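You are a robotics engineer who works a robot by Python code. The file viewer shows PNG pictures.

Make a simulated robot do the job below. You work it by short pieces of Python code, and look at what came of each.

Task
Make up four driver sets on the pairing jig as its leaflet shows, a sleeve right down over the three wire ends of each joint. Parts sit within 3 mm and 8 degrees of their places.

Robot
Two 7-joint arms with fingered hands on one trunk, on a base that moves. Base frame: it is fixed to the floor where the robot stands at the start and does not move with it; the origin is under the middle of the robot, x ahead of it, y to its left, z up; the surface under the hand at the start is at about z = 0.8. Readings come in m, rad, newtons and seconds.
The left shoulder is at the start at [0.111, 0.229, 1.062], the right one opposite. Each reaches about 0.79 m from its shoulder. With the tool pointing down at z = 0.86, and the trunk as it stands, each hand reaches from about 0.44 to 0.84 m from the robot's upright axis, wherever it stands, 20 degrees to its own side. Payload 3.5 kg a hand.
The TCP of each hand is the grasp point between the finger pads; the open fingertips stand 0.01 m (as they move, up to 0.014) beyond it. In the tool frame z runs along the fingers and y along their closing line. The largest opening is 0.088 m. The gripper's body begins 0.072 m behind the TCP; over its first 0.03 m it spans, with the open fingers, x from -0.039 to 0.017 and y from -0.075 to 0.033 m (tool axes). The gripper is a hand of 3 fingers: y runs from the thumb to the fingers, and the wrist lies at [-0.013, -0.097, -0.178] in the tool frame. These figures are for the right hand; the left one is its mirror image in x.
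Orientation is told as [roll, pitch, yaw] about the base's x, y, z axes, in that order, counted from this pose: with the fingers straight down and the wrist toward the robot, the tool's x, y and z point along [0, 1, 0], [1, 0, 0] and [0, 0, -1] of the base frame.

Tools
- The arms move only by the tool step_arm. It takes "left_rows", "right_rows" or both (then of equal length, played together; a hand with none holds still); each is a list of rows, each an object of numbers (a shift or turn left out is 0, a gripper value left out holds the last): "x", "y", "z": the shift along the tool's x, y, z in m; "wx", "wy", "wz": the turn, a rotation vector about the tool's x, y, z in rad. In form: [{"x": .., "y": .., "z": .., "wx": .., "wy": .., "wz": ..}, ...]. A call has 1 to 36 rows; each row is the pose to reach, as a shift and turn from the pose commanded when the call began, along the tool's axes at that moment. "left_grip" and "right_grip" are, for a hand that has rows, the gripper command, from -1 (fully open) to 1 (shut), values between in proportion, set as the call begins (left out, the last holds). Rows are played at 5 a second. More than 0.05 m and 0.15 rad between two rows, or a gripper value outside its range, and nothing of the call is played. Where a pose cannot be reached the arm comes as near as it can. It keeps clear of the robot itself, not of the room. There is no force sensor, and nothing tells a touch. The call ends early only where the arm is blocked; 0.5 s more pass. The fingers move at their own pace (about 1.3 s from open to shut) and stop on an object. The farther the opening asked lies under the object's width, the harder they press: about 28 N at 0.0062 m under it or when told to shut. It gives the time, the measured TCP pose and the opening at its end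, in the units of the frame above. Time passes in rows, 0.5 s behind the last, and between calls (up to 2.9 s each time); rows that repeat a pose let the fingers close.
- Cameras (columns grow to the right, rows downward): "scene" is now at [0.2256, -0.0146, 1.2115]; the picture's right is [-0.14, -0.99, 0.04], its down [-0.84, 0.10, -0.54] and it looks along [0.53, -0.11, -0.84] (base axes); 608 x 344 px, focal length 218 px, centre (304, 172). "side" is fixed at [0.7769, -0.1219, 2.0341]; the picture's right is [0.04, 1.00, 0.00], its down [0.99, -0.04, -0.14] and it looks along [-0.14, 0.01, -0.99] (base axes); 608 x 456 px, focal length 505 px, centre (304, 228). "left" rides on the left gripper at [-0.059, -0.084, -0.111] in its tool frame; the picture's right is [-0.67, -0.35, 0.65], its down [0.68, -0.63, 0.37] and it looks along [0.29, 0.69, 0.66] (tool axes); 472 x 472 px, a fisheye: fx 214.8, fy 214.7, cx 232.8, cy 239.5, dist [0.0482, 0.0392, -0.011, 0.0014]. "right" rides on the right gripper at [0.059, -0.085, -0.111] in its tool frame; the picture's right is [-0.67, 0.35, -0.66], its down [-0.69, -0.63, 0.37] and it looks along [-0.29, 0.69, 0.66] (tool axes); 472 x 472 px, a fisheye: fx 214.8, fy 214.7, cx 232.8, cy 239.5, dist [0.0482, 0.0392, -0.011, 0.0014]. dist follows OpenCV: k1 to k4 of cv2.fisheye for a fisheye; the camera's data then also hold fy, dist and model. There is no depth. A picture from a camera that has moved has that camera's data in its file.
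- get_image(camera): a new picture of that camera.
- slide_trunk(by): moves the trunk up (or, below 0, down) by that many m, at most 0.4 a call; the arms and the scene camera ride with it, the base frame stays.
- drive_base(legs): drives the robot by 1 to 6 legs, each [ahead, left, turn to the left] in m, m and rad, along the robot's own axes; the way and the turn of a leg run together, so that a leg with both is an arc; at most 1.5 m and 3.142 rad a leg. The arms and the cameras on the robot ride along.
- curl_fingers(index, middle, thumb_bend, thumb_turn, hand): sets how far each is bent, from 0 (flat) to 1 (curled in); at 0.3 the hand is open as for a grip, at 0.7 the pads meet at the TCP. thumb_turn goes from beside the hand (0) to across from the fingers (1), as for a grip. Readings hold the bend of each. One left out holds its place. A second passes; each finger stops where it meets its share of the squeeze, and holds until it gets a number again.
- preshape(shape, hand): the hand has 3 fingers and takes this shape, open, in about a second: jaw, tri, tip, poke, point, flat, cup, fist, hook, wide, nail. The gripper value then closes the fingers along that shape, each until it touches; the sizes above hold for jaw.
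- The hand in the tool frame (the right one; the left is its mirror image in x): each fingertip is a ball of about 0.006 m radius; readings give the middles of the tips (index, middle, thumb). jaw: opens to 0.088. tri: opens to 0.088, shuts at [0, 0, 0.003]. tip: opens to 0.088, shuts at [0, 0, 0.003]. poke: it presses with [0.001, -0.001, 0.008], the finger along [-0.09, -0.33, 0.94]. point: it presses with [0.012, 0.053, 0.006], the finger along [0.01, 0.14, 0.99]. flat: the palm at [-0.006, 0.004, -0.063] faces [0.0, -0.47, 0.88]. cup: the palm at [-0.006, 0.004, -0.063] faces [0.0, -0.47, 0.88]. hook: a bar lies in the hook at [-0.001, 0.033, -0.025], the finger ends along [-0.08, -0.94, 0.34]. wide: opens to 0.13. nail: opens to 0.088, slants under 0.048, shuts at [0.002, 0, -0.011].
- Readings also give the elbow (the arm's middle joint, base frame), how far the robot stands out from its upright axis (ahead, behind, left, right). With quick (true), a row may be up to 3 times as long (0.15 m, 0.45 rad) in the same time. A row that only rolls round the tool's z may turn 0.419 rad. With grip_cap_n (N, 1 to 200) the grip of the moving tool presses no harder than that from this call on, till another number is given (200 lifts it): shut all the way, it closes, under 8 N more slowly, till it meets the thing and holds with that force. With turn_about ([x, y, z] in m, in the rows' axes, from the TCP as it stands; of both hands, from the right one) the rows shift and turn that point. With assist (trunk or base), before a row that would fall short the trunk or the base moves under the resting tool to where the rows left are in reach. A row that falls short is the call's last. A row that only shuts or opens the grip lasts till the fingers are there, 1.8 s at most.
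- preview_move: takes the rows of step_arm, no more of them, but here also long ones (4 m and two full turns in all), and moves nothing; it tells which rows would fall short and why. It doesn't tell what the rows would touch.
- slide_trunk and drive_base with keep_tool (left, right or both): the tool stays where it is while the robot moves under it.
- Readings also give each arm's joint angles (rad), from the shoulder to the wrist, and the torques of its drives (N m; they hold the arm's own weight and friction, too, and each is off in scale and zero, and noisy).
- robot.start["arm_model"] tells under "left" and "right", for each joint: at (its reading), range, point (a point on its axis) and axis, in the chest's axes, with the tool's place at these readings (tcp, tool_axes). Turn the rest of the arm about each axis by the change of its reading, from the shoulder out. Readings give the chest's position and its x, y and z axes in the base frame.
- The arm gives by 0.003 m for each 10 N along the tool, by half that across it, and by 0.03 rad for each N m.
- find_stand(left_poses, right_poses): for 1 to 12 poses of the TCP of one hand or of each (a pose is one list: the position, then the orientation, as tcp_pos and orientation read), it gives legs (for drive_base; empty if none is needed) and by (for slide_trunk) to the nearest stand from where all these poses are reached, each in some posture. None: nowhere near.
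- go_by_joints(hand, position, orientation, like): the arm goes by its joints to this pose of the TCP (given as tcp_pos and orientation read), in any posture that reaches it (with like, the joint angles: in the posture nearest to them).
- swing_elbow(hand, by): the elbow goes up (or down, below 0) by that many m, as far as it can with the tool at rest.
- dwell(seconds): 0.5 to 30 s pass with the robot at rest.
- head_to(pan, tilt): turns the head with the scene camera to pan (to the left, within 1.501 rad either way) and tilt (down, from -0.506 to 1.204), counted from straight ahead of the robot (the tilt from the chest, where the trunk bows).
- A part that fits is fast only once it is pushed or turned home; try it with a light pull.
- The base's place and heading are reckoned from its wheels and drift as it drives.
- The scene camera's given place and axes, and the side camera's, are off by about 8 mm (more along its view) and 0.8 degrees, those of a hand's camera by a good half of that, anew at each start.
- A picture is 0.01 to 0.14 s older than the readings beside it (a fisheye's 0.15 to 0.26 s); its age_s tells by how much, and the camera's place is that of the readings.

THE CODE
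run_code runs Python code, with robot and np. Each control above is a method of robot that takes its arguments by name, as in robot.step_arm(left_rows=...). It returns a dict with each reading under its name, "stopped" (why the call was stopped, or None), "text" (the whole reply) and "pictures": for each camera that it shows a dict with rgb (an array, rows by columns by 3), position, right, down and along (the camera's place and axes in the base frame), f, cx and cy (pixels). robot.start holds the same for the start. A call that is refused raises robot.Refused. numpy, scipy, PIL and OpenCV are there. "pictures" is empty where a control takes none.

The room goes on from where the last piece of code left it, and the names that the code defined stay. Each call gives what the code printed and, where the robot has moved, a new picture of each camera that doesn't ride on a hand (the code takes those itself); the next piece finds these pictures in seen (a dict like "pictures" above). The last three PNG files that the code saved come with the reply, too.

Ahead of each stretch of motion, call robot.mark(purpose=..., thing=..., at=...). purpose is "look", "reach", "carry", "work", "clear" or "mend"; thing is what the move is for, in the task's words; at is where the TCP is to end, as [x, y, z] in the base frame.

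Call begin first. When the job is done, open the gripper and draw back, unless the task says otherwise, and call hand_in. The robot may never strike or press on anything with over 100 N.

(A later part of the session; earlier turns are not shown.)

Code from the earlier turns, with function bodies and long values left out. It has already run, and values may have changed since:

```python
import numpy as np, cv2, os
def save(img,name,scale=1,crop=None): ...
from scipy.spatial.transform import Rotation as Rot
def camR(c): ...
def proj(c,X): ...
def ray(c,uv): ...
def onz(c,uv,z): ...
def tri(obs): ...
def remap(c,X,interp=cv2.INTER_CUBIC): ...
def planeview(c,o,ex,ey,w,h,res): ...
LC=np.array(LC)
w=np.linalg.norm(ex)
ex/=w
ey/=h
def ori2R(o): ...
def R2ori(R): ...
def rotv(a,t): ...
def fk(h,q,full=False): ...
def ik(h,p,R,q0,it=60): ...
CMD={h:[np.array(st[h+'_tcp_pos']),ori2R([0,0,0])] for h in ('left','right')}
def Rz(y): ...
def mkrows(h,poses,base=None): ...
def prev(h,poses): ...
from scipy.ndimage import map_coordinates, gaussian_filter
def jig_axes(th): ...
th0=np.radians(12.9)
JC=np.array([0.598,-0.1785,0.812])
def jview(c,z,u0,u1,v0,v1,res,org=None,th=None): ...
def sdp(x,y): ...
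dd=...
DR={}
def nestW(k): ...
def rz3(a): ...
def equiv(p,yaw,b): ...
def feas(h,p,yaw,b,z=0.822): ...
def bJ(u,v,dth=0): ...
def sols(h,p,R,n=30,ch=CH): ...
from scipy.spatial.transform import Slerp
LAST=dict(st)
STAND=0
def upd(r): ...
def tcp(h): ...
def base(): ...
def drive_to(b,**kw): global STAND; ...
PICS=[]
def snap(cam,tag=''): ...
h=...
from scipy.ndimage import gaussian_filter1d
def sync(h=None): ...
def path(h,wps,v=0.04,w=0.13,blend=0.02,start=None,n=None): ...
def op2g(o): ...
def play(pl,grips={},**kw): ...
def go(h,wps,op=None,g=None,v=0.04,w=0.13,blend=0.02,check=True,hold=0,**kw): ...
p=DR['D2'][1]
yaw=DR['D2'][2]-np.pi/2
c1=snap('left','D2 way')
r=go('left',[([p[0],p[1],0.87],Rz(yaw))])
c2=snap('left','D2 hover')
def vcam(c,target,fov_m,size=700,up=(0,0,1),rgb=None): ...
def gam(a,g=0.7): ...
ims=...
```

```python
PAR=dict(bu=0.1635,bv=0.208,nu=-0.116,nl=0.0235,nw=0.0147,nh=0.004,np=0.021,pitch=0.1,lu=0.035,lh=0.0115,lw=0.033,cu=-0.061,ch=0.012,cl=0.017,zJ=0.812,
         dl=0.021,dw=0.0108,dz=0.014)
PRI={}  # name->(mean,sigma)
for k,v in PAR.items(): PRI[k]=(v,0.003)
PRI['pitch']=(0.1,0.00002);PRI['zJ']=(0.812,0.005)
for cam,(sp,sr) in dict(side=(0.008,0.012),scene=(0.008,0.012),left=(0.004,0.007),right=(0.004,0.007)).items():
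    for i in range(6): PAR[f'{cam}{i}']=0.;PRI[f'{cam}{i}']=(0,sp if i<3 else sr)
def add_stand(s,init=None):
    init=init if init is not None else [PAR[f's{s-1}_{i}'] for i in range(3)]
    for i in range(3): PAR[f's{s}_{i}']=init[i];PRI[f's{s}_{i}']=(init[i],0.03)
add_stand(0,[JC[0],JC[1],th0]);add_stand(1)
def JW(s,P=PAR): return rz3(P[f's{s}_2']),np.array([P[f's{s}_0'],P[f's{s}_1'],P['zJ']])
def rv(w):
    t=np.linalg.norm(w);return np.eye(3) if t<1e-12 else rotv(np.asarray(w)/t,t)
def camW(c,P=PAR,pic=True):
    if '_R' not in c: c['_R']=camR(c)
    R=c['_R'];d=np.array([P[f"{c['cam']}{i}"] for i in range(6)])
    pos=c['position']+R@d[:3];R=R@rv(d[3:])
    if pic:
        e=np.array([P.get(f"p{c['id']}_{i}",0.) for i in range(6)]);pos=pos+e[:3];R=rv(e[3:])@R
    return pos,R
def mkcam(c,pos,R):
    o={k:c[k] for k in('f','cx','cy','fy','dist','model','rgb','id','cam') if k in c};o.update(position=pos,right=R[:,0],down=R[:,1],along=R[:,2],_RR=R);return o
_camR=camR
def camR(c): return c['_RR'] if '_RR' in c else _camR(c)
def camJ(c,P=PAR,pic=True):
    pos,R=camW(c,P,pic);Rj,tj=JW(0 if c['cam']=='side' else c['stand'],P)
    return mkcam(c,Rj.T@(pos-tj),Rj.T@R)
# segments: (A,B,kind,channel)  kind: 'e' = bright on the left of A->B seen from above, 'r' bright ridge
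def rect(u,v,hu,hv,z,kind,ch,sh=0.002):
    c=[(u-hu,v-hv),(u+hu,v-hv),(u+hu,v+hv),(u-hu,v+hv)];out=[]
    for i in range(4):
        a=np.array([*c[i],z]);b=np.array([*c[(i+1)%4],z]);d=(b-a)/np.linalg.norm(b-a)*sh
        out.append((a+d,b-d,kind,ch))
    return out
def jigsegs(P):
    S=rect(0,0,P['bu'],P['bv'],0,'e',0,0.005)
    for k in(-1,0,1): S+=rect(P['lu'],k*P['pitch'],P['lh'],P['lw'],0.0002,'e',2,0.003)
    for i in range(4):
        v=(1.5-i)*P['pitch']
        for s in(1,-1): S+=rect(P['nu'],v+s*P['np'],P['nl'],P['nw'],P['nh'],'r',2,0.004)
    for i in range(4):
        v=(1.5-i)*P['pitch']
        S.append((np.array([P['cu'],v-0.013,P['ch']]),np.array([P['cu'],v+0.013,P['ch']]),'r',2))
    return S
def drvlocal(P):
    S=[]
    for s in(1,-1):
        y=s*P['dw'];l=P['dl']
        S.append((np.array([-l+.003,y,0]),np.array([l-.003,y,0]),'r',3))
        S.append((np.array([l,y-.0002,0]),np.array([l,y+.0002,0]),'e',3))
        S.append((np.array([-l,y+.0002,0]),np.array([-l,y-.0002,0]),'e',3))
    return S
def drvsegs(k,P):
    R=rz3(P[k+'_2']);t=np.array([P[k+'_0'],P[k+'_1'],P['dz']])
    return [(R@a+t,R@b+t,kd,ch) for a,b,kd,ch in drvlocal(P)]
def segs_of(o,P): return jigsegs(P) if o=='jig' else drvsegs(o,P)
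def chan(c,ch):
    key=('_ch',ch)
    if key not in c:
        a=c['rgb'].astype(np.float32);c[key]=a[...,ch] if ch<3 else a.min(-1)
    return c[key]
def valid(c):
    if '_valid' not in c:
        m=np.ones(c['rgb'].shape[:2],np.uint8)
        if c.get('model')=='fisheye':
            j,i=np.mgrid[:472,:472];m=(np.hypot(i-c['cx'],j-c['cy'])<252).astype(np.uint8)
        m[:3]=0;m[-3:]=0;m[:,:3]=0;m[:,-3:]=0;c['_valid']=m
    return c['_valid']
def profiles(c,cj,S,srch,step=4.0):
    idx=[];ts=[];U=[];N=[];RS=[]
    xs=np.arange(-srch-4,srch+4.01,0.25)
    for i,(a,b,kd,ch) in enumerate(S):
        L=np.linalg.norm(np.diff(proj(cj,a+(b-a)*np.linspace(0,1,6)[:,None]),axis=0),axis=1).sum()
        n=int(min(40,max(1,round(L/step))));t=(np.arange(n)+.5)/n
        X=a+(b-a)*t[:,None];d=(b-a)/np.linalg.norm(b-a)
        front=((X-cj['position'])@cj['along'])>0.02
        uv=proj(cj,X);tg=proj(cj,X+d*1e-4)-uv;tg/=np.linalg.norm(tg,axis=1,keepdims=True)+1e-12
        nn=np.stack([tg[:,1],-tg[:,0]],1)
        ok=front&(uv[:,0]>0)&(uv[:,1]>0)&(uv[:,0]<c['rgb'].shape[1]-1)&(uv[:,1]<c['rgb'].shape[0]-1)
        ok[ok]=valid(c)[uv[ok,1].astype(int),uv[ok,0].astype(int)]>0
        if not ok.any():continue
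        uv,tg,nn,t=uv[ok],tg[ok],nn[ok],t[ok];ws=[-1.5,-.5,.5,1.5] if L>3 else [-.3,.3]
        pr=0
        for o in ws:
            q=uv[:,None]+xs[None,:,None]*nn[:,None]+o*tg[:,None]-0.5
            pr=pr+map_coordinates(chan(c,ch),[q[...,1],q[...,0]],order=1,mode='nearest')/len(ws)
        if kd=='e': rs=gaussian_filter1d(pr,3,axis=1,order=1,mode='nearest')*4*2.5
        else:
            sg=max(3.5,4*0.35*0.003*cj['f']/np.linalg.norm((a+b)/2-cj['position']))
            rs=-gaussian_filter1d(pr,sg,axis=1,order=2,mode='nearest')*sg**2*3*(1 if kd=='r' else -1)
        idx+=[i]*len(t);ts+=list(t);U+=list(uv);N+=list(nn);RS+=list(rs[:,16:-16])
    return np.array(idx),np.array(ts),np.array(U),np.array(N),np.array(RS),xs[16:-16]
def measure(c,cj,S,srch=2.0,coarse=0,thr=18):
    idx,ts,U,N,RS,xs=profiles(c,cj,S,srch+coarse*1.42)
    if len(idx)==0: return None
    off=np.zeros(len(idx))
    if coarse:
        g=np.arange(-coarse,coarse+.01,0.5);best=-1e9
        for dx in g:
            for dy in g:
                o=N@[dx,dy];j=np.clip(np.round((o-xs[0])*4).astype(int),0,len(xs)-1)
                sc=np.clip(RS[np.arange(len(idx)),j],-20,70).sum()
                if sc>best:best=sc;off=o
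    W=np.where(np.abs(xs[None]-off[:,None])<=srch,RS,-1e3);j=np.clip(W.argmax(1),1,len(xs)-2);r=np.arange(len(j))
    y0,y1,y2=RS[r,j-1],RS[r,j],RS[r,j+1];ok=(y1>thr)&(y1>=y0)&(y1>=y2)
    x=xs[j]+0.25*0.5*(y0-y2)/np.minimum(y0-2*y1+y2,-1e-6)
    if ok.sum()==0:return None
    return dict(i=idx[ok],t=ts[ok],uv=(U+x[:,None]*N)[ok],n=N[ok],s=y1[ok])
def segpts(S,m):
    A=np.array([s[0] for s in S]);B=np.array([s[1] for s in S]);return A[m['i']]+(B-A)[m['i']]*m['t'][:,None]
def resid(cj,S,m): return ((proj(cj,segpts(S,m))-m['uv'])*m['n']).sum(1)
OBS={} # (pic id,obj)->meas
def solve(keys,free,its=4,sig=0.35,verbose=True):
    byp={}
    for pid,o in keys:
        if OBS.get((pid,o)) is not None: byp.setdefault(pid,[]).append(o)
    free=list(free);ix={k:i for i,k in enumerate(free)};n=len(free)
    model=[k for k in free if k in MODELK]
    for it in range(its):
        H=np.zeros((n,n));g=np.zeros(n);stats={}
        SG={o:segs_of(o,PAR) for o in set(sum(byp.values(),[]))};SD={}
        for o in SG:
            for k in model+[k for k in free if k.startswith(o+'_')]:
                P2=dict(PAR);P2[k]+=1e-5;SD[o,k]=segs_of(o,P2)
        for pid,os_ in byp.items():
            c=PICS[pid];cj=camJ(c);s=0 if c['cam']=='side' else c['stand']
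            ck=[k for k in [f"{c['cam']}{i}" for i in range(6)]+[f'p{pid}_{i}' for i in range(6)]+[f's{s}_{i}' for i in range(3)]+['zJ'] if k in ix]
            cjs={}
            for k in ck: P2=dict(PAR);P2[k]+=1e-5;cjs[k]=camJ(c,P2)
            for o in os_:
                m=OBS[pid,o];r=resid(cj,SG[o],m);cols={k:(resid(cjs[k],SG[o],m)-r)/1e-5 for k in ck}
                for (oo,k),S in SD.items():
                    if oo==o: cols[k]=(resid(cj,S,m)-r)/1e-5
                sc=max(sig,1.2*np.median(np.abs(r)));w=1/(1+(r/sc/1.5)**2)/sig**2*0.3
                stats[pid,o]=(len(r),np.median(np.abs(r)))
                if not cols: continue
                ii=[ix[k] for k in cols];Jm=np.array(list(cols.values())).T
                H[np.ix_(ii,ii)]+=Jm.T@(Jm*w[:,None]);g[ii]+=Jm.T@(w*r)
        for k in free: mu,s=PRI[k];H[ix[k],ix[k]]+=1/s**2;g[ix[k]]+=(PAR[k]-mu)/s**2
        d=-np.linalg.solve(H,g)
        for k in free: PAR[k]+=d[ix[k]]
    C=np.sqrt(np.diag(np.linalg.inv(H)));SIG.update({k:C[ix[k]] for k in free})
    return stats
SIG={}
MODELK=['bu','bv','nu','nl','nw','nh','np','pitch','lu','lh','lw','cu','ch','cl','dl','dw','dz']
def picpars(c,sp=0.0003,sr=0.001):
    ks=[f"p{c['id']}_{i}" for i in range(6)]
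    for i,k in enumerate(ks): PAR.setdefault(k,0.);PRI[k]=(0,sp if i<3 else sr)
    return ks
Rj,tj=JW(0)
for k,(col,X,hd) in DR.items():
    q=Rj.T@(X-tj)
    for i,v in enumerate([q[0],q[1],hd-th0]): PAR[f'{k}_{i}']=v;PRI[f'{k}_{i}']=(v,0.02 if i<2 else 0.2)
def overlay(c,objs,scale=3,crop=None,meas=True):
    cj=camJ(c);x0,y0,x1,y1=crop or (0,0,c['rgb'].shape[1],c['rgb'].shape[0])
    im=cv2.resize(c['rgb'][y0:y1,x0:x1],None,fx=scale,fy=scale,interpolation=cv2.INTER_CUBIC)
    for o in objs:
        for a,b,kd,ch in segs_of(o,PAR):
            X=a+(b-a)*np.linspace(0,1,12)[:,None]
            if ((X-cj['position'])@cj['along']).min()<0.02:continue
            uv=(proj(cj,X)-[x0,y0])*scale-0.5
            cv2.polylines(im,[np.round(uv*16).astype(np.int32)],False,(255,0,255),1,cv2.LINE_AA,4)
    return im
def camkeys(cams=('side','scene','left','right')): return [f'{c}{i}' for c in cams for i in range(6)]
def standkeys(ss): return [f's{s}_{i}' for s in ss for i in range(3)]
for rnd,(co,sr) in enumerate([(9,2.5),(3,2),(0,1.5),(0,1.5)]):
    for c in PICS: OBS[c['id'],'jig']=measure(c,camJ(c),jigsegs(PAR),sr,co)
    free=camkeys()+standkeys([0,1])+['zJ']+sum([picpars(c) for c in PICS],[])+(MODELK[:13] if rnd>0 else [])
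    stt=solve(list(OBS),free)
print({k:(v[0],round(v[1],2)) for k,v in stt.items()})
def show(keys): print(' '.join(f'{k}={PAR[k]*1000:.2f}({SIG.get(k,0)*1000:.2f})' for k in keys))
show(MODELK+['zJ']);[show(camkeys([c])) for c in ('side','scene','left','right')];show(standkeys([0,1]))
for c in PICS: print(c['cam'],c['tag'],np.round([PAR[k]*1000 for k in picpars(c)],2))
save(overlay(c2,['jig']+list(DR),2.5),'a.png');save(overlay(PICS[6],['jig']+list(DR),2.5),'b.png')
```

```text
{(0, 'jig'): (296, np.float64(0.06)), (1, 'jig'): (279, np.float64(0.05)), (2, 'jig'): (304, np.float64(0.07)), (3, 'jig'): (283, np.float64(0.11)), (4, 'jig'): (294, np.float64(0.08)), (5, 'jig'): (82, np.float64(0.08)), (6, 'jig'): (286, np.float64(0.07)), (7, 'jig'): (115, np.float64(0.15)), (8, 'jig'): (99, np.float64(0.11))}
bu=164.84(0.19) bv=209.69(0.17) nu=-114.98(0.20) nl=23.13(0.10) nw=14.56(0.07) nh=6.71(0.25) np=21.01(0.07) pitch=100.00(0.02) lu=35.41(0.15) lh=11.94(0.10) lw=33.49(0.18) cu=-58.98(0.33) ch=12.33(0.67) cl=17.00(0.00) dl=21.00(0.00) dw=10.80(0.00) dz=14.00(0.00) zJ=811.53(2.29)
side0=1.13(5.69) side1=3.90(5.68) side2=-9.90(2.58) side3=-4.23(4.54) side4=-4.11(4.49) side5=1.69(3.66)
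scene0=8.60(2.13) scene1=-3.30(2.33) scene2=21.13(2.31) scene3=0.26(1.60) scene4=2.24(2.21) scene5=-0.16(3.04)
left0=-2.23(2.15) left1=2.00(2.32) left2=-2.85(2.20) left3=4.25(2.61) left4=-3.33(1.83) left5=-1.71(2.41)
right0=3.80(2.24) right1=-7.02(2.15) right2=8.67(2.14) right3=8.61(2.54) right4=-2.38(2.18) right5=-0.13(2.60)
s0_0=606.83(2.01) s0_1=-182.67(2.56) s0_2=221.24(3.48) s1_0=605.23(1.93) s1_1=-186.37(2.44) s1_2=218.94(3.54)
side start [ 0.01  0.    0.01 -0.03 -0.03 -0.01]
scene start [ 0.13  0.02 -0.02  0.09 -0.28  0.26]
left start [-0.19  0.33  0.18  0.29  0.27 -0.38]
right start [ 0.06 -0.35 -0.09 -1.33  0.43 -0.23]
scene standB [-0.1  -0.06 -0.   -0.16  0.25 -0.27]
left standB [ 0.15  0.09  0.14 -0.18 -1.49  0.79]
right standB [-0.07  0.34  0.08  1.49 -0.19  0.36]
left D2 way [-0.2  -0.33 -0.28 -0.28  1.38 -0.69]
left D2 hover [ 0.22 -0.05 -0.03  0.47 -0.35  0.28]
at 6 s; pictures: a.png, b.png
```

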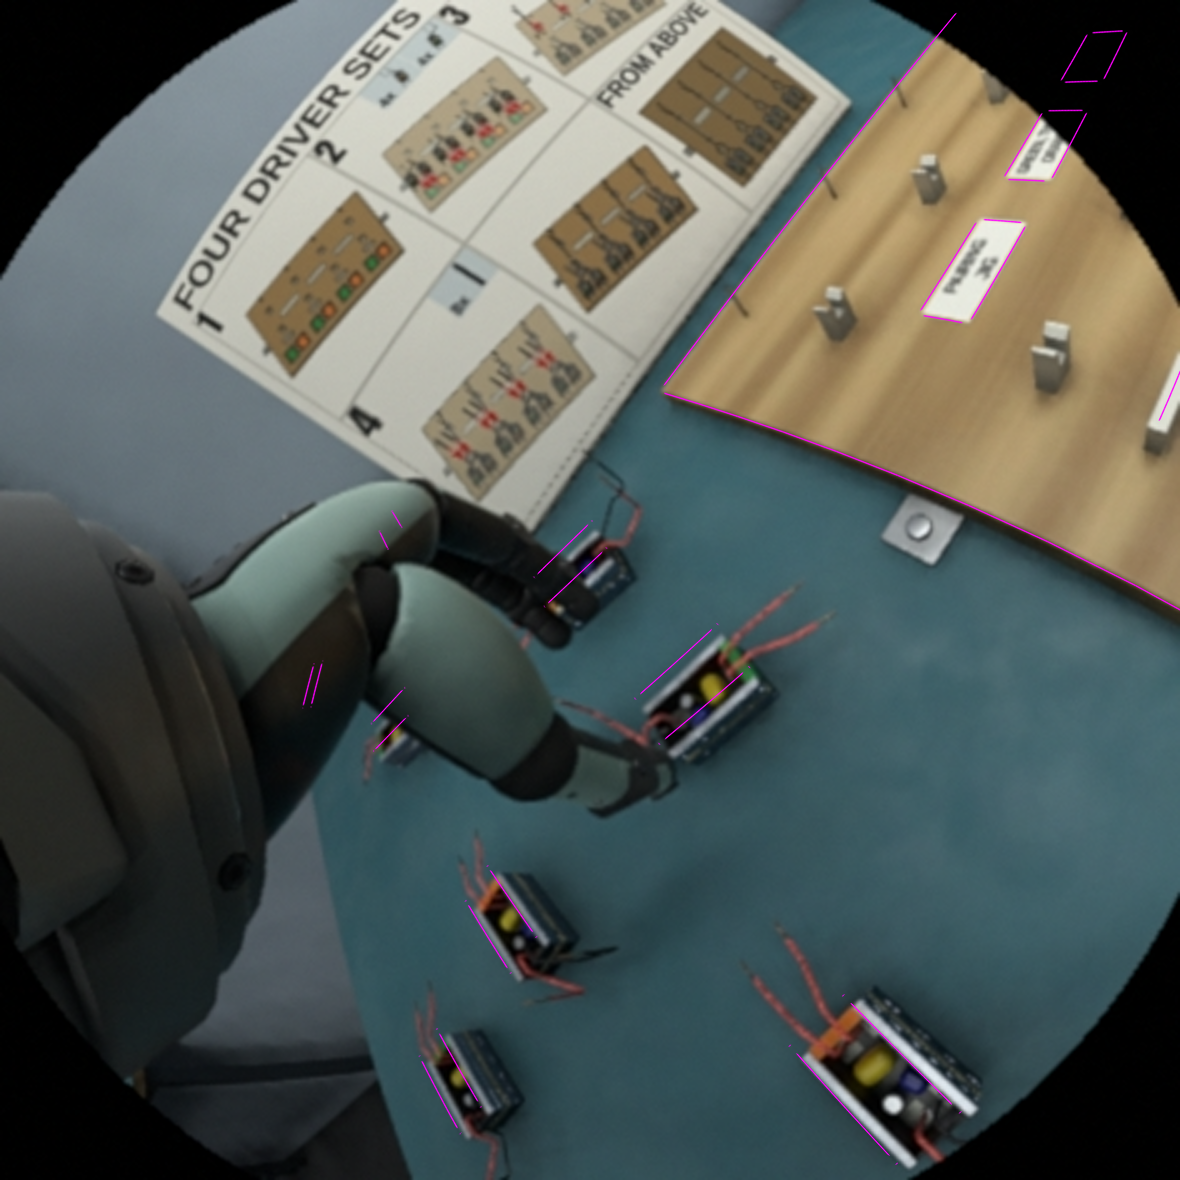

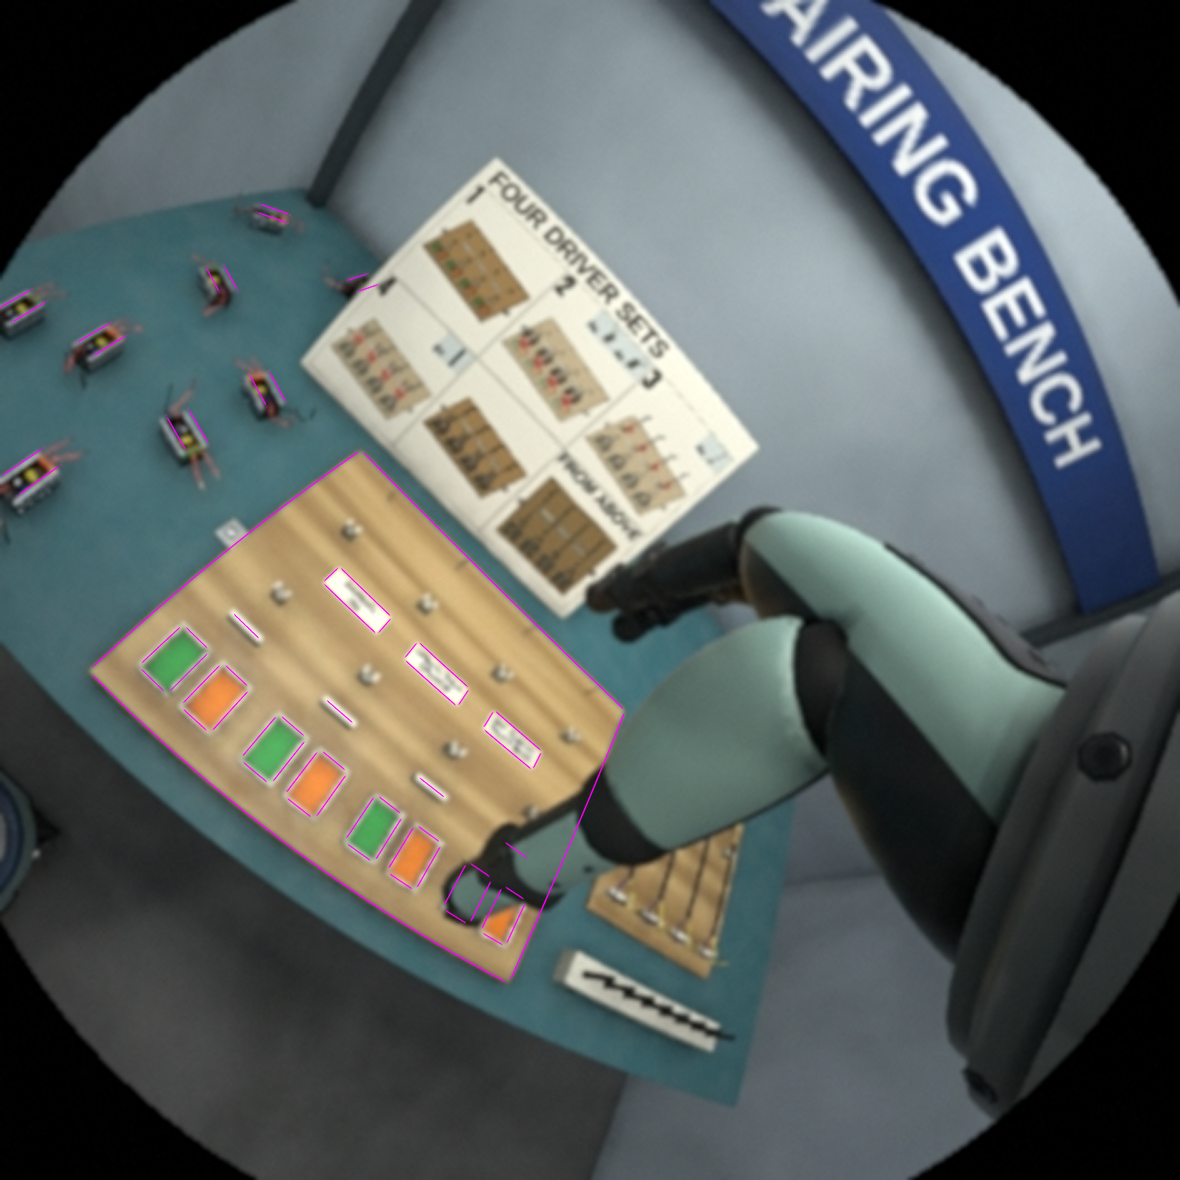

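```python
c3=snap('left','D2 hover again')
print(c3['position']-c2['position'],c3['age_s'],np.abs(c3['rgb'].astype(float)-c2['rgb']).mean())
g2=cv2.cvtColor(c2['rgb'],cv2.COLOR_RGB2GRAY).astype(np.float32);g3=cv2.cvtColor(c3['rgb'],cv2.COLOR_RGB2GRAY).astype(np.float32)
print(cv2.phaseCorrelate(g2[240:320,250:330],g3[240:320,250:330]),cv2.phaseCorrelate(g2[60:140,340:420],g3[60:140,340:420]))
PAR['dz']=0.011;PRI['dz']=(0.011,0.005)
cj=camJ(PICS[0])
for k,(col,c,a,b) in dd.items():
    X=onz(cj,sdp(*c),PAR['dz']);d=onz(cj,sdp(*b),PAR['dz'])-onz(cj,sdp(*a),PAR['dz'])
    for i,v in enumerate([X[0],X[1],np.arctan2(d[1],d[0])]): PAR[f'{k}_{i}']=v;PRI[f'{k}_{i}']=(v,0.02 if i<2 else 0.2)
X=onz(camJ(PICS[1]),np.array([50+646/6,55+85/6]),PAR['dz']);PAR['D8_0'],PAR['D8_1']=X[:2];PRI['D8_0']=(X[0],.02);PRI['D8_1']=(X[1],.02)
vis={0:'1234567',1:'12345678',2:'1235',4:'12345678',6:'123456',7:'12345',8:'1245',9:'1245'}
def objkeys(os_): return [f'{o}_{i}' for o in os_ for i in range(3)]
for rnd,(co,sr) in enumerate([(3,2),(2,2),(0,1.5),(0,1.5)]):
    for c in PICS:
        OBS[c['id'],'jig']=measure(c,camJ(c),jigsegs(PAR),1.5,2 if rnd==0 else 0)
        for n in vis.get(c['id'],''): OBS[c['id'],'D'+n]=measure(c,camJ(c),drvsegs('D'+n,PAR),sr,co)
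    free=camkeys()+standkeys([0,1])+['zJ']+sum([picpars(c,0.0004,0.0015) for c in PICS],[])+MODELK+objkeys(DR)
    stt=solve(list(OBS),free)
print({k:(v[0],float(round(v[1],2))) for k,v in stt.items()})
show(MODELK+['zJ']);[show(camkeys([c])) for c in ('side','scene','left','right')];show(standkeys([0,1]));[show(objkeys([k])) for k in DR]
for c in PICS: print(c['cam'],c['tag'],np.round([PAR[k]*1000 for k in picpars(c)],2))
save(overlay(c3,['jig']+list(DR),5,(160,190,420,472)),'a.png');save(overlay(PICS[4],list(DR),7,(195,45,345,215)),'b.png')
```

```text
[0. 0. 0.] 0.221 8.274997306808388
((0.04511145276784134, 0.03957087037932183), 1.0084872019290925) ((-0.01852650899080288, -0.015295761181015166), 0.9860217240452767)
{(0, 'jig'): (296, 0.07), (0, 'D1'): (11, 0.1), (0, 'D2'): (12, 0.11), (0, 'D3'): (12, 0.05), (0, 'D4'): (12, 0.08), (0, 'D5'): (12, 0.05), (0, 'D6'): (12, 0.05), (0, 'D7'): (12, 0.04), (1, 'jig'): (279, 0.04), (1, 'D1'): (12, 0.14), (1, 'D2'): (13, 0.1), (1, 'D3'): (12, 0.04), (1, 'D4'): (10, 0.06), (1, 'D5'): (12, 0.07), (1, 'D6'): (12, 0.11), (1, 'D7'): (12, 0.17), (1, 'D8'): (8, 0.04), (2, 'jig'): (303, 0.08), (2, 'D1'): (14, 0.07), (2, 'D2'): (12, 0.09), (2, 'D3'): (12, 0.17), (2, 'D5'): (12, 0.1), (3, 'jig'): (282, 0.1), (4, 'jig'): (292, 0.09), (4, 'D1'): (12, 0.12), (4, 'D2'): (12, 0.09), (4, 'D3'): (12, 0.07), (4, 'D4'): (10, 0.05), (4, 'D5'): (10, 0.04), (4, 'D6'): (10, 0.22), (4, 'D7'): (10, 0.1), (4, 'D8'): (8, 0.08), (5, 'jig'): (81, 0.09), (6, 'jig'): (285, 0.07), (6, 'D1'): (12, 0.07), (6, 'D2'): (12, 0.08), (6, 'D3'): (10, 0.15), (6, 'D4'): (12, 0.04), (6, 'D5'): (4, 0.08), (6, 'D6'): (8, 0.06), (7, 'jig'): (116, 0.08), (7, 'D1'): (23, 0.08), (7, 'D2'): (19, 0.05), (7, 'D3'): (16, 0.05), (7, 'D4'): (16, 0.1), (7, 'D5'): (16, 0.16), (8, 'jig'):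 (99, 0.14), (8, 'D1'): (28, 0.05), (8, 'D2'): (24, 0.06), (8, 'D4'): (18, 0.07), (8, 'D5'): (20, 0.06), (9, 'jig'): (99, 0.14), (9, 'D1'): (28, 0.04), (9, 'D2'): (24, 0.06), (9, 'D4'): (18, 0.07), (9, 'D5'): (20, 0.07)}
bu=164.85(0.18) bv=209.75(0.16) nu=-114.97(0.19) nl=23.13(0.10) nw=14.57(0.07) nh=6.70(0.23) np=21.02(0.07) pitch=100.00(0.02) lu=35.45(0.14) lh=11.76(0.09) lw=33.39(0.16) cu=-58.94(0.32) ch=12.30(0.65) cl=17.00(3.00) dl=21.40(0.10) dw=10.98(0.05) dz=7.53(0.40) zJ=811.38(2.28)
side0=2.50(4.20) side1=3.25(4.80) side2=-9.47(2.49) side3=-3.84(3.94) side4=-4.90(3.13) side5=3.71(3.76)
scene0=7.33(2.11) scene1=-2.22(2.30) scene2=20.72(2.31) scene3=0.35(1.52) scene4=3.57(2.23) scene5=1.22(3.09)
left0=-2.43(2.17) left1=2.80(2.32) left2=-3.27(2.17) left3=4.53(2.51) left4=-3.04(1.63) left5=0.38(2.38)
right0=2.89(2.24) right1=-6.63(2.15) right2=7.48(2.18) right3=7.48(2.61) right4=-2.33(2.16) right5=1.16(2.63)
s0_0=605.55(2.10) s0_1=-182.26(2.54) s0_2=219.48(3.50) s1_0=603.55(2.05) s1_1=-186.03(2.39) s1_2=216.96(3.53)
D1_0=-105.62(0.31) D1_1=358.54(0.32) D1_2=-3052.80(5.39)
D2_0=23.81(0.30) D2_1=318.87(0.31) D2_2=1381.39(7.75)
D3_0=121.66(0.41) D3_1=317.43(0.41) D3_2=-1841.82(18.11)
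D4_0=20.81(0.39) D4_1=446.93(0.45) D4_2=-2979.18(10.77)
D5_0=-19.91(0.38) D5_1=522.11(0.57) D5_2=-2960.47(11.39)
D6_0=178.94(0.56) D6_1=469.97(0.72) D6_2=-1813.71(29.16)
D7_0=322.90(0.83) D7_1=553.78(0.89) D7_2=2373.59(33.46)
D8_0=358.49(1.46) D8_1=401.12(0.81) D8_2=3134.80(56.37)
side start [ 0.01  0.01  0.02 -0.09 -0.06 -0.05]
scene start [ 0.16 -0.05 -0.12 -0.05 -0.32  0.02]
left start [-0.28  0.45  0.4  -0.15  0.18 -0.7 ]
right start [ 0.1  -0.41 -0.1  -1.51  0.59 -0.14]
scene standB [-0.13 -0.01  0.08 -0.05  0.31 -0.06]
left standB [ 0.11  0.15  0.16 -0.15 -2.12  0.94]
right standB [-0.09  0.4   0.1   1.86 -0.36  0.36]
left D2 way [-0.24 -0.38 -1.14 -2.47  1.5  -0.15]
left D2 hover [ 0.17 -0.08  0.31  1.62  0.07 -0.08]
left D2 hover again [ 0.17 -0.08  0.3   1.64  0.06 -0.1 ]
at 6 s; pictures: a.png, b.png
```

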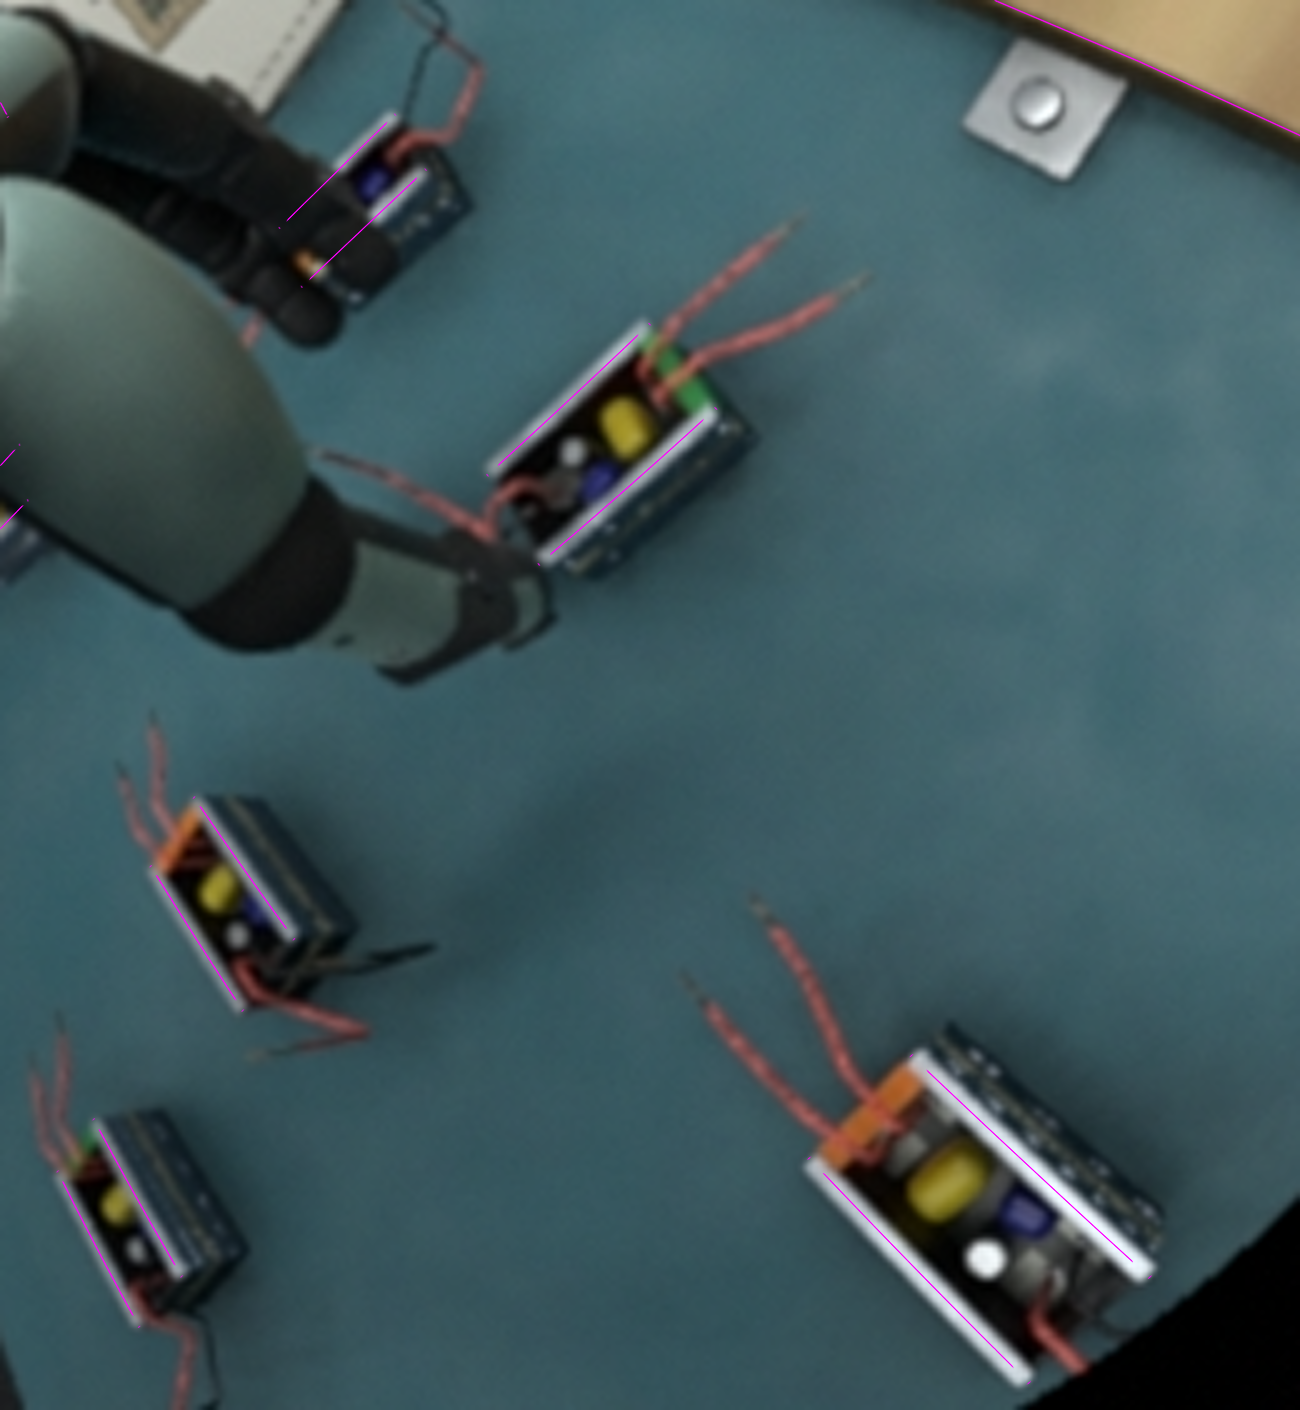

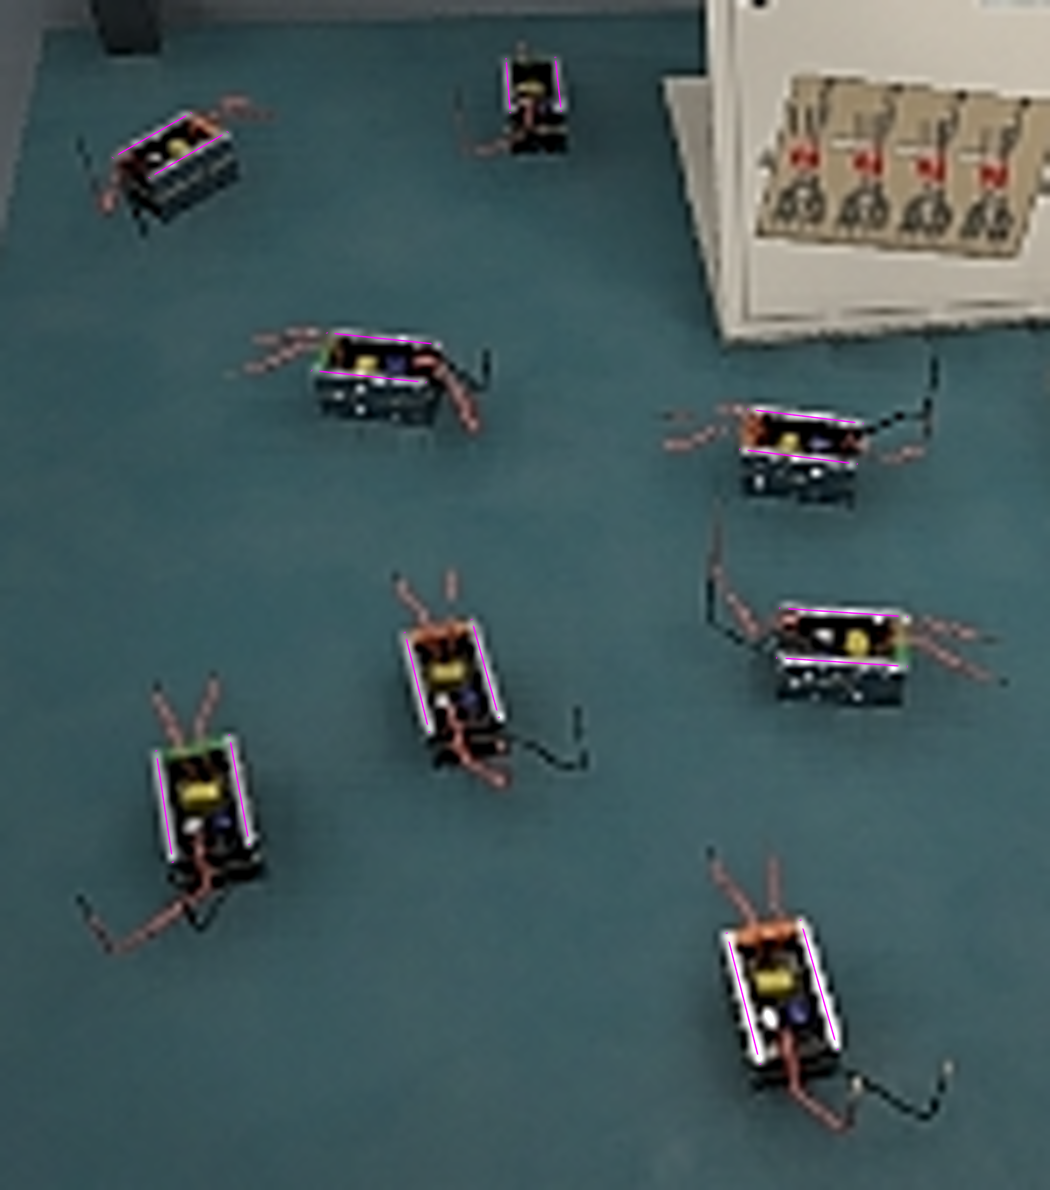

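```python
def camT(c,P=PAR):
    h=c['cam'];pos,R=camW(c,P,pic=False);p=np.array(c['state'][h+'_tcp_pos']);Rt=ori2R(c['state'][h+'_orientation'])
    return mkcam(c,Rt.T@(pos-p),Rt.T@R)
for c in PICS:
    if c['cam'] in('left','right'):
        h=c['cam'];p=np.array(c['state'][h+'_tcp_pos']);Rt=ori2R(c['state'][h+'_orientation'])
        print(h,Rt.T@(c['position']-p),Rt.T@c['right'],Rt.T@c['along'])
def tipview(c,size=800,fov=0.13):
    ct=camT(c);tips=np.array(c['state'][c['cam']+'_fingertips'])
    v=vcam(ct,[0,0,0],fov,size,up=(0,0,-1));im=gam(v['rgb'],0.55)
    for t in tips:
        uv=proj(v,t);r=0.006*v['f']/np.linalg.norm(t-v['position'])
        cv2.circle(im,tuple(np.round((uv-.5)*16).astype(int)),int(r*16),(255,0,255),1,cv2.LINE_AA,4)
    return im
save(np.hstack([tipview(PICS[2]),tipview(PICS[7])]),'a.png');save(np.hstack([tipview(PICS[3]),tipview(PICS[6])]),'b.png')
```

```text
left [-0.0586 -0.0845 -0.1114] [-0.6734 -0.347   0.6528] [0.2849 0.6929 0.6624]
right [ 0.0594 -0.0866 -0.1111] [-0.6693  0.3466 -0.6572] [-0.2858  0.6963  0.6583]
left [-0.0594 -0.0843 -0.109 ] [-0.6703 -0.3493  0.6547] [0.2858 0.6928 0.6622]
right [ 0.0591 -0.0852 -0.1103] [-0.6693  0.3502 -0.6552] [-0.2859  0.6927  0.6621]
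left [-0.0601 -0.0836 -0.111 ] [-0.6691 -0.3501  0.6555] [0.286  0.6928 0.662 ]
left [-0.0586 -0.0845 -0.1095] [-0.6699 -0.3501  0.6547] [0.285  0.693  0.6622]
left [-0.0586 -0.0845 -0.1095] [-0.6699 -0.3501  0.6547] [0.285  0.693  0.6622]
at 6 s; pictures: a.png, b.png
```

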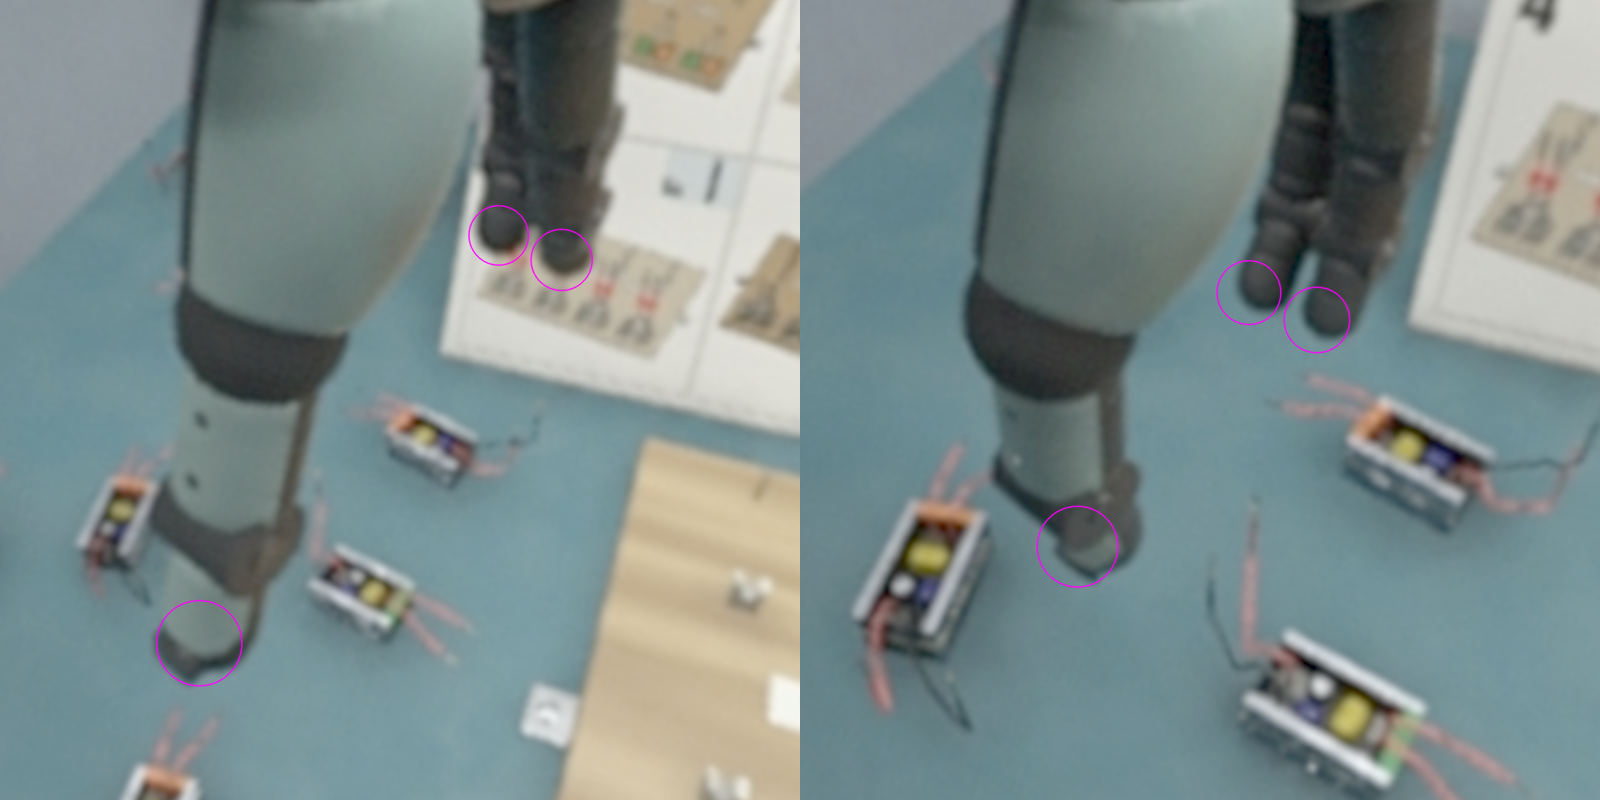

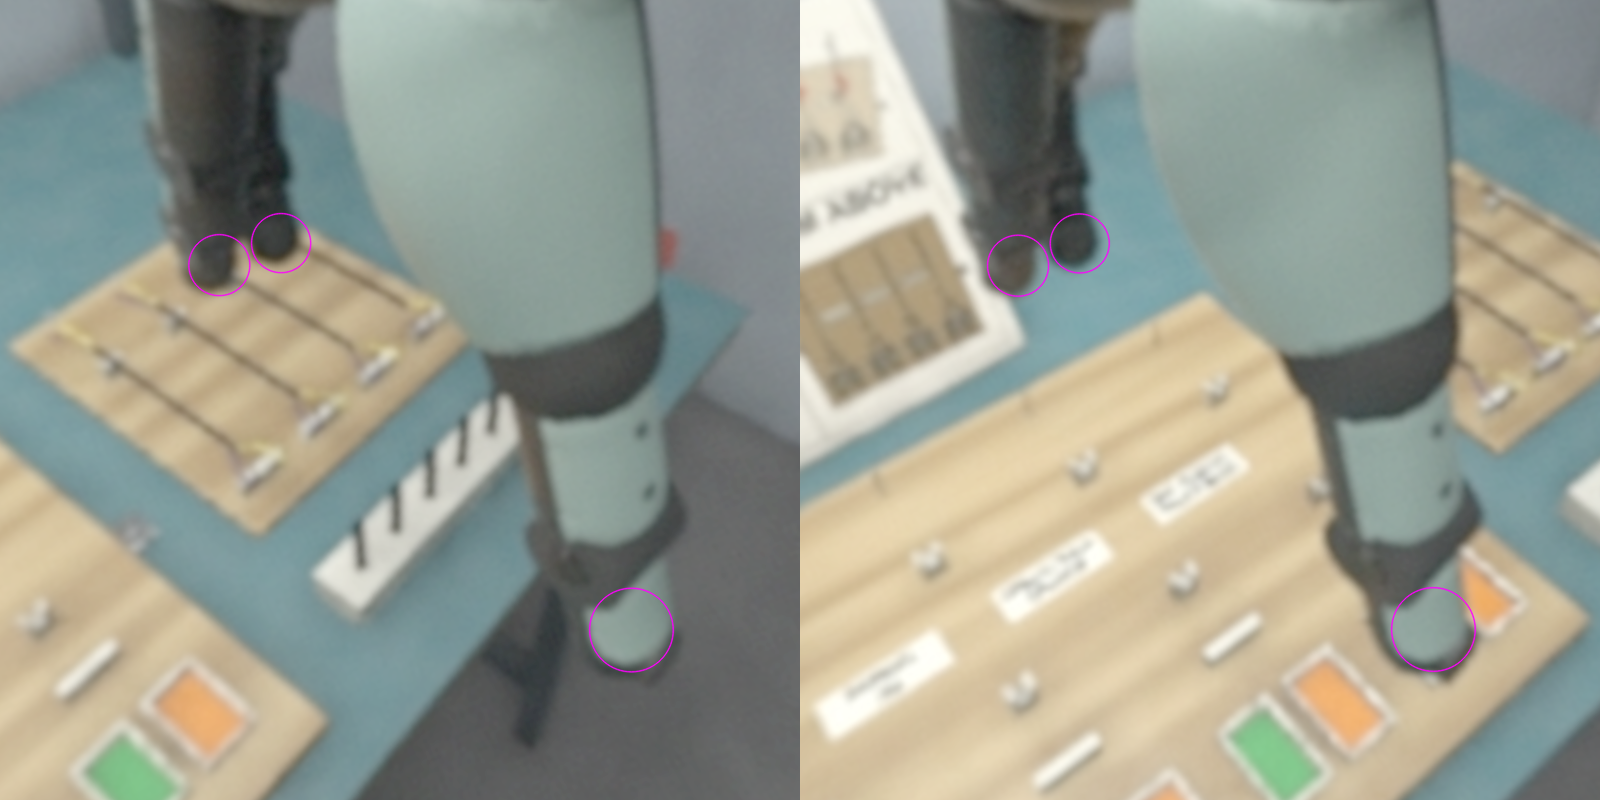

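```python
def mk_mount(p,r,a):
    a=np.array(a)/np.linalg.norm(a);r=np.array(r);r=r-a*(a@r);r/=np.linalg.norm(r);return np.array(p),np.array([r,np.cross(a,r),a]).T
MOUNT={'left':mk_mount([-0.0592,-0.0845,-0.1106],[-0.670,-0.3495,0.6548],[0.2857,0.6930,0.6620]),
       'right':mk_mount([0.0592,-0.0845,-0.1106],[-0.670,0.3495,-0.6548],[-0.2857,0.6930,0.6620])}
ALPHA=0.5
def blendcam(c):
    h=c['cam']
    if h not in MOUNT: return
    if 'given' not in c: c['given']=(np.array(c['position']),_camR(c))
    p=np.array(c['state'][h+'_tcp_pos']);Rt=ori2R(c['state'][h+'_orientation'])
    p2=p+Rt@MOUNT[h][0];R2=Rt@MOUNT[h][1];p1,R1=c['given']
    c['position']=p1+ALPHA*(p2-p1);c['_R']=rv(ALPHA*Rot.from_matrix(R2@R1.T).as_rotvec())@R1
def mountT(h,P=PAR):
    p,R=MOUNT[h];d=np.array([P[f'{h}{i}'] for i in range(6)]);return p+R@d[:3],R@rv(d[3:])
def camT(c,P=PAR): return mkcam(c,*mountT(c['cam'],P))
def toolJ(c):
    cj=camJ(c);p,R=mountT(c['cam']);Rt=cj['_RR']@R.T;return cj['position']-Rt@p,Rt
for k in list(OBS):
    if k[0]==8: del OBS[k]
def allfree(sp=0.0005,sr=0.002):
    ids=sorted({k[0] for k in OBS});obj=sorted({k[1] for k in OBS}-{'jig'})
    return camkeys()+standkeys(sorted({PICS[i]['stand'] for i in ids}))+['zJ']+sum([picpars(PICS[i],sp,sr) for i in ids],[])+MODELK+objkeys(obj)
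for ALPHA in (0,1,0.5):
    for c in PICS: blendcam(c)
    solve(list(OBS),allfree())
    E=np.array([[PAR[k]*1000 for k in picpars(c)] for c in PICS if c['cam'] in MOUNT and c['id']!=8])
    print(ALPHA,np.sqrt((E[:,:3]**2).mean()),np.sqrt((E[:,3:]**2).mean()));show(['zJ','dz']+camkeys(['left']))
_snap=snap
def snap(cam,tag=''):
    c=_snap(cam,tag);blendcam(c);return c
p,R=toolJ(c3);print('tool in J',p,R2ori(R));show(objkeys(['D2']))
```

```text
0 0.41073371080865456 1.2270831624646743
zJ=811.48(2.29) dz=7.68(0.42) left0=-2.04(2.24) left1=3.31(2.37) left2=-3.82(2.25) left3=4.98(2.71) left4=-2.74(1.90) left5=-0.04(2.58)
1 0.4846208567042336 1.308248638744554
zJ=811.58(2.29) dz=7.77(0.42) left0=-2.79(2.25) left1=3.18(2.38) left2=-2.89(2.25) left3=5.27(2.71) left4=-2.16(1.90) left5=-0.71(2.57)
0.5 0.41189408677589506 1.1251763790126865
zJ=811.54(2.29) dz=7.72(0.42) left0=-2.41(2.24) left1=3.22(2.38) left2=-3.35(2.25) left3=5.14(2.71) left4=-2.47(1.90) left5=-0.38(2.57)
tool in J [0.0175 0.3262 0.06  ] [ 0.0015 -0.0042 -0.2077]
D2_0=23.66(0.31) D2_1=318.77(0.34) D2_2=1381.45(9.53)
at 6 s; pictures: none, as the robot has not moved
```

```python
OFF={h:(np.zeros(3),np.eye(3)) for h in CMD}
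def setoff(h,c):
    p,R=toolJ(c);Rj,tj=JW(STAND);OFF[h]=(CMD[h][0]-(Rj@p+tj),CMD[h][1]@(Rj@R).T)
    print('offset mm',np.round(OFF[h][0]*1000,1),'mrad',np.round(Rot.from_matrix(OFF[h][1]).as_rotvec()*1000,1))
def cJ(h,p,R):
    Rj,tj=JW(STAND);return Rj@np.asarray(p,float)+tj+OFF[h][0],OFF[h][1]@Rj@R
def tcpJ(h):
    p,R=tcp(h);Rj,tj=JW(STAND);return Rj.T@(p-tj),Rj.T@R
def mark(purpose,thing,pose): robot.mark(purpose=purpose,thing=thing,at=[float(x) for x in (pose[0] if isinstance(pose,(tuple,list)) and len(pose)==2 else pose)])
def grip(h,g=None,op=None,n=1,**kw):
    return play({h:[tuple(CMD[h])]*n},{h:op2g(op) if op is not None else g},**kw)
setoff('left',c3)
GD=0.0025 # TCP under the driver's top
def drvgrasp(h,k,side):
    # side -1: tool yaw = heading-90deg, +1: heading+90deg
    R=Rz(PAR[k+'_2']+side*np.pi/2);sx=1 if h=='left' else -1
    p=np.array([PAR[k+'_0'],PAR[k+'_1'],PAR['dz']-GD])-R@np.array([0.001*sx,-0.0007,0]);return p,R
p,R=drvgrasp('left','D2',-1);G=cJ('left',p,R);mark('reach','green driver',G)
go('left',[cJ('left',p+[0,0,0.03],R),G],v=0.02)
c4=snap('left','D2 down')
grip('left',1,grip_cap_n=10)
print(LAST['left_fingertips'])
c5=snap('left','D2 gripped')
save(np.hstack([tipview(c4),tipview(c5)]),'a.png')
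```

```text
offset mm [ 2.  -1.  -1.5] mrad [-1.5  4.2 -1.7]
left t 7.4 tcp [0.5606 0.1269 0.8167] ori [-0.007  0.004  0.025] err mm [ 0.1 -1.6  1.4] rot mrad [-6. -0. -1.] open 0.0487
left t 9.1 tcp [0.5603 0.1269 0.8167] ori [-0.007  0.005  0.025] err mm [-0.2 -1.6  1.4] rot mrad [-6.  1. -1.] open 0.0224
[[-0.005, 0.0156, 0.003], [0.01, 0.0149, 0.0025], [-0.0003, -0.0174, 0.0018]]
at 9 s; pictures: scene, side, a.png
```

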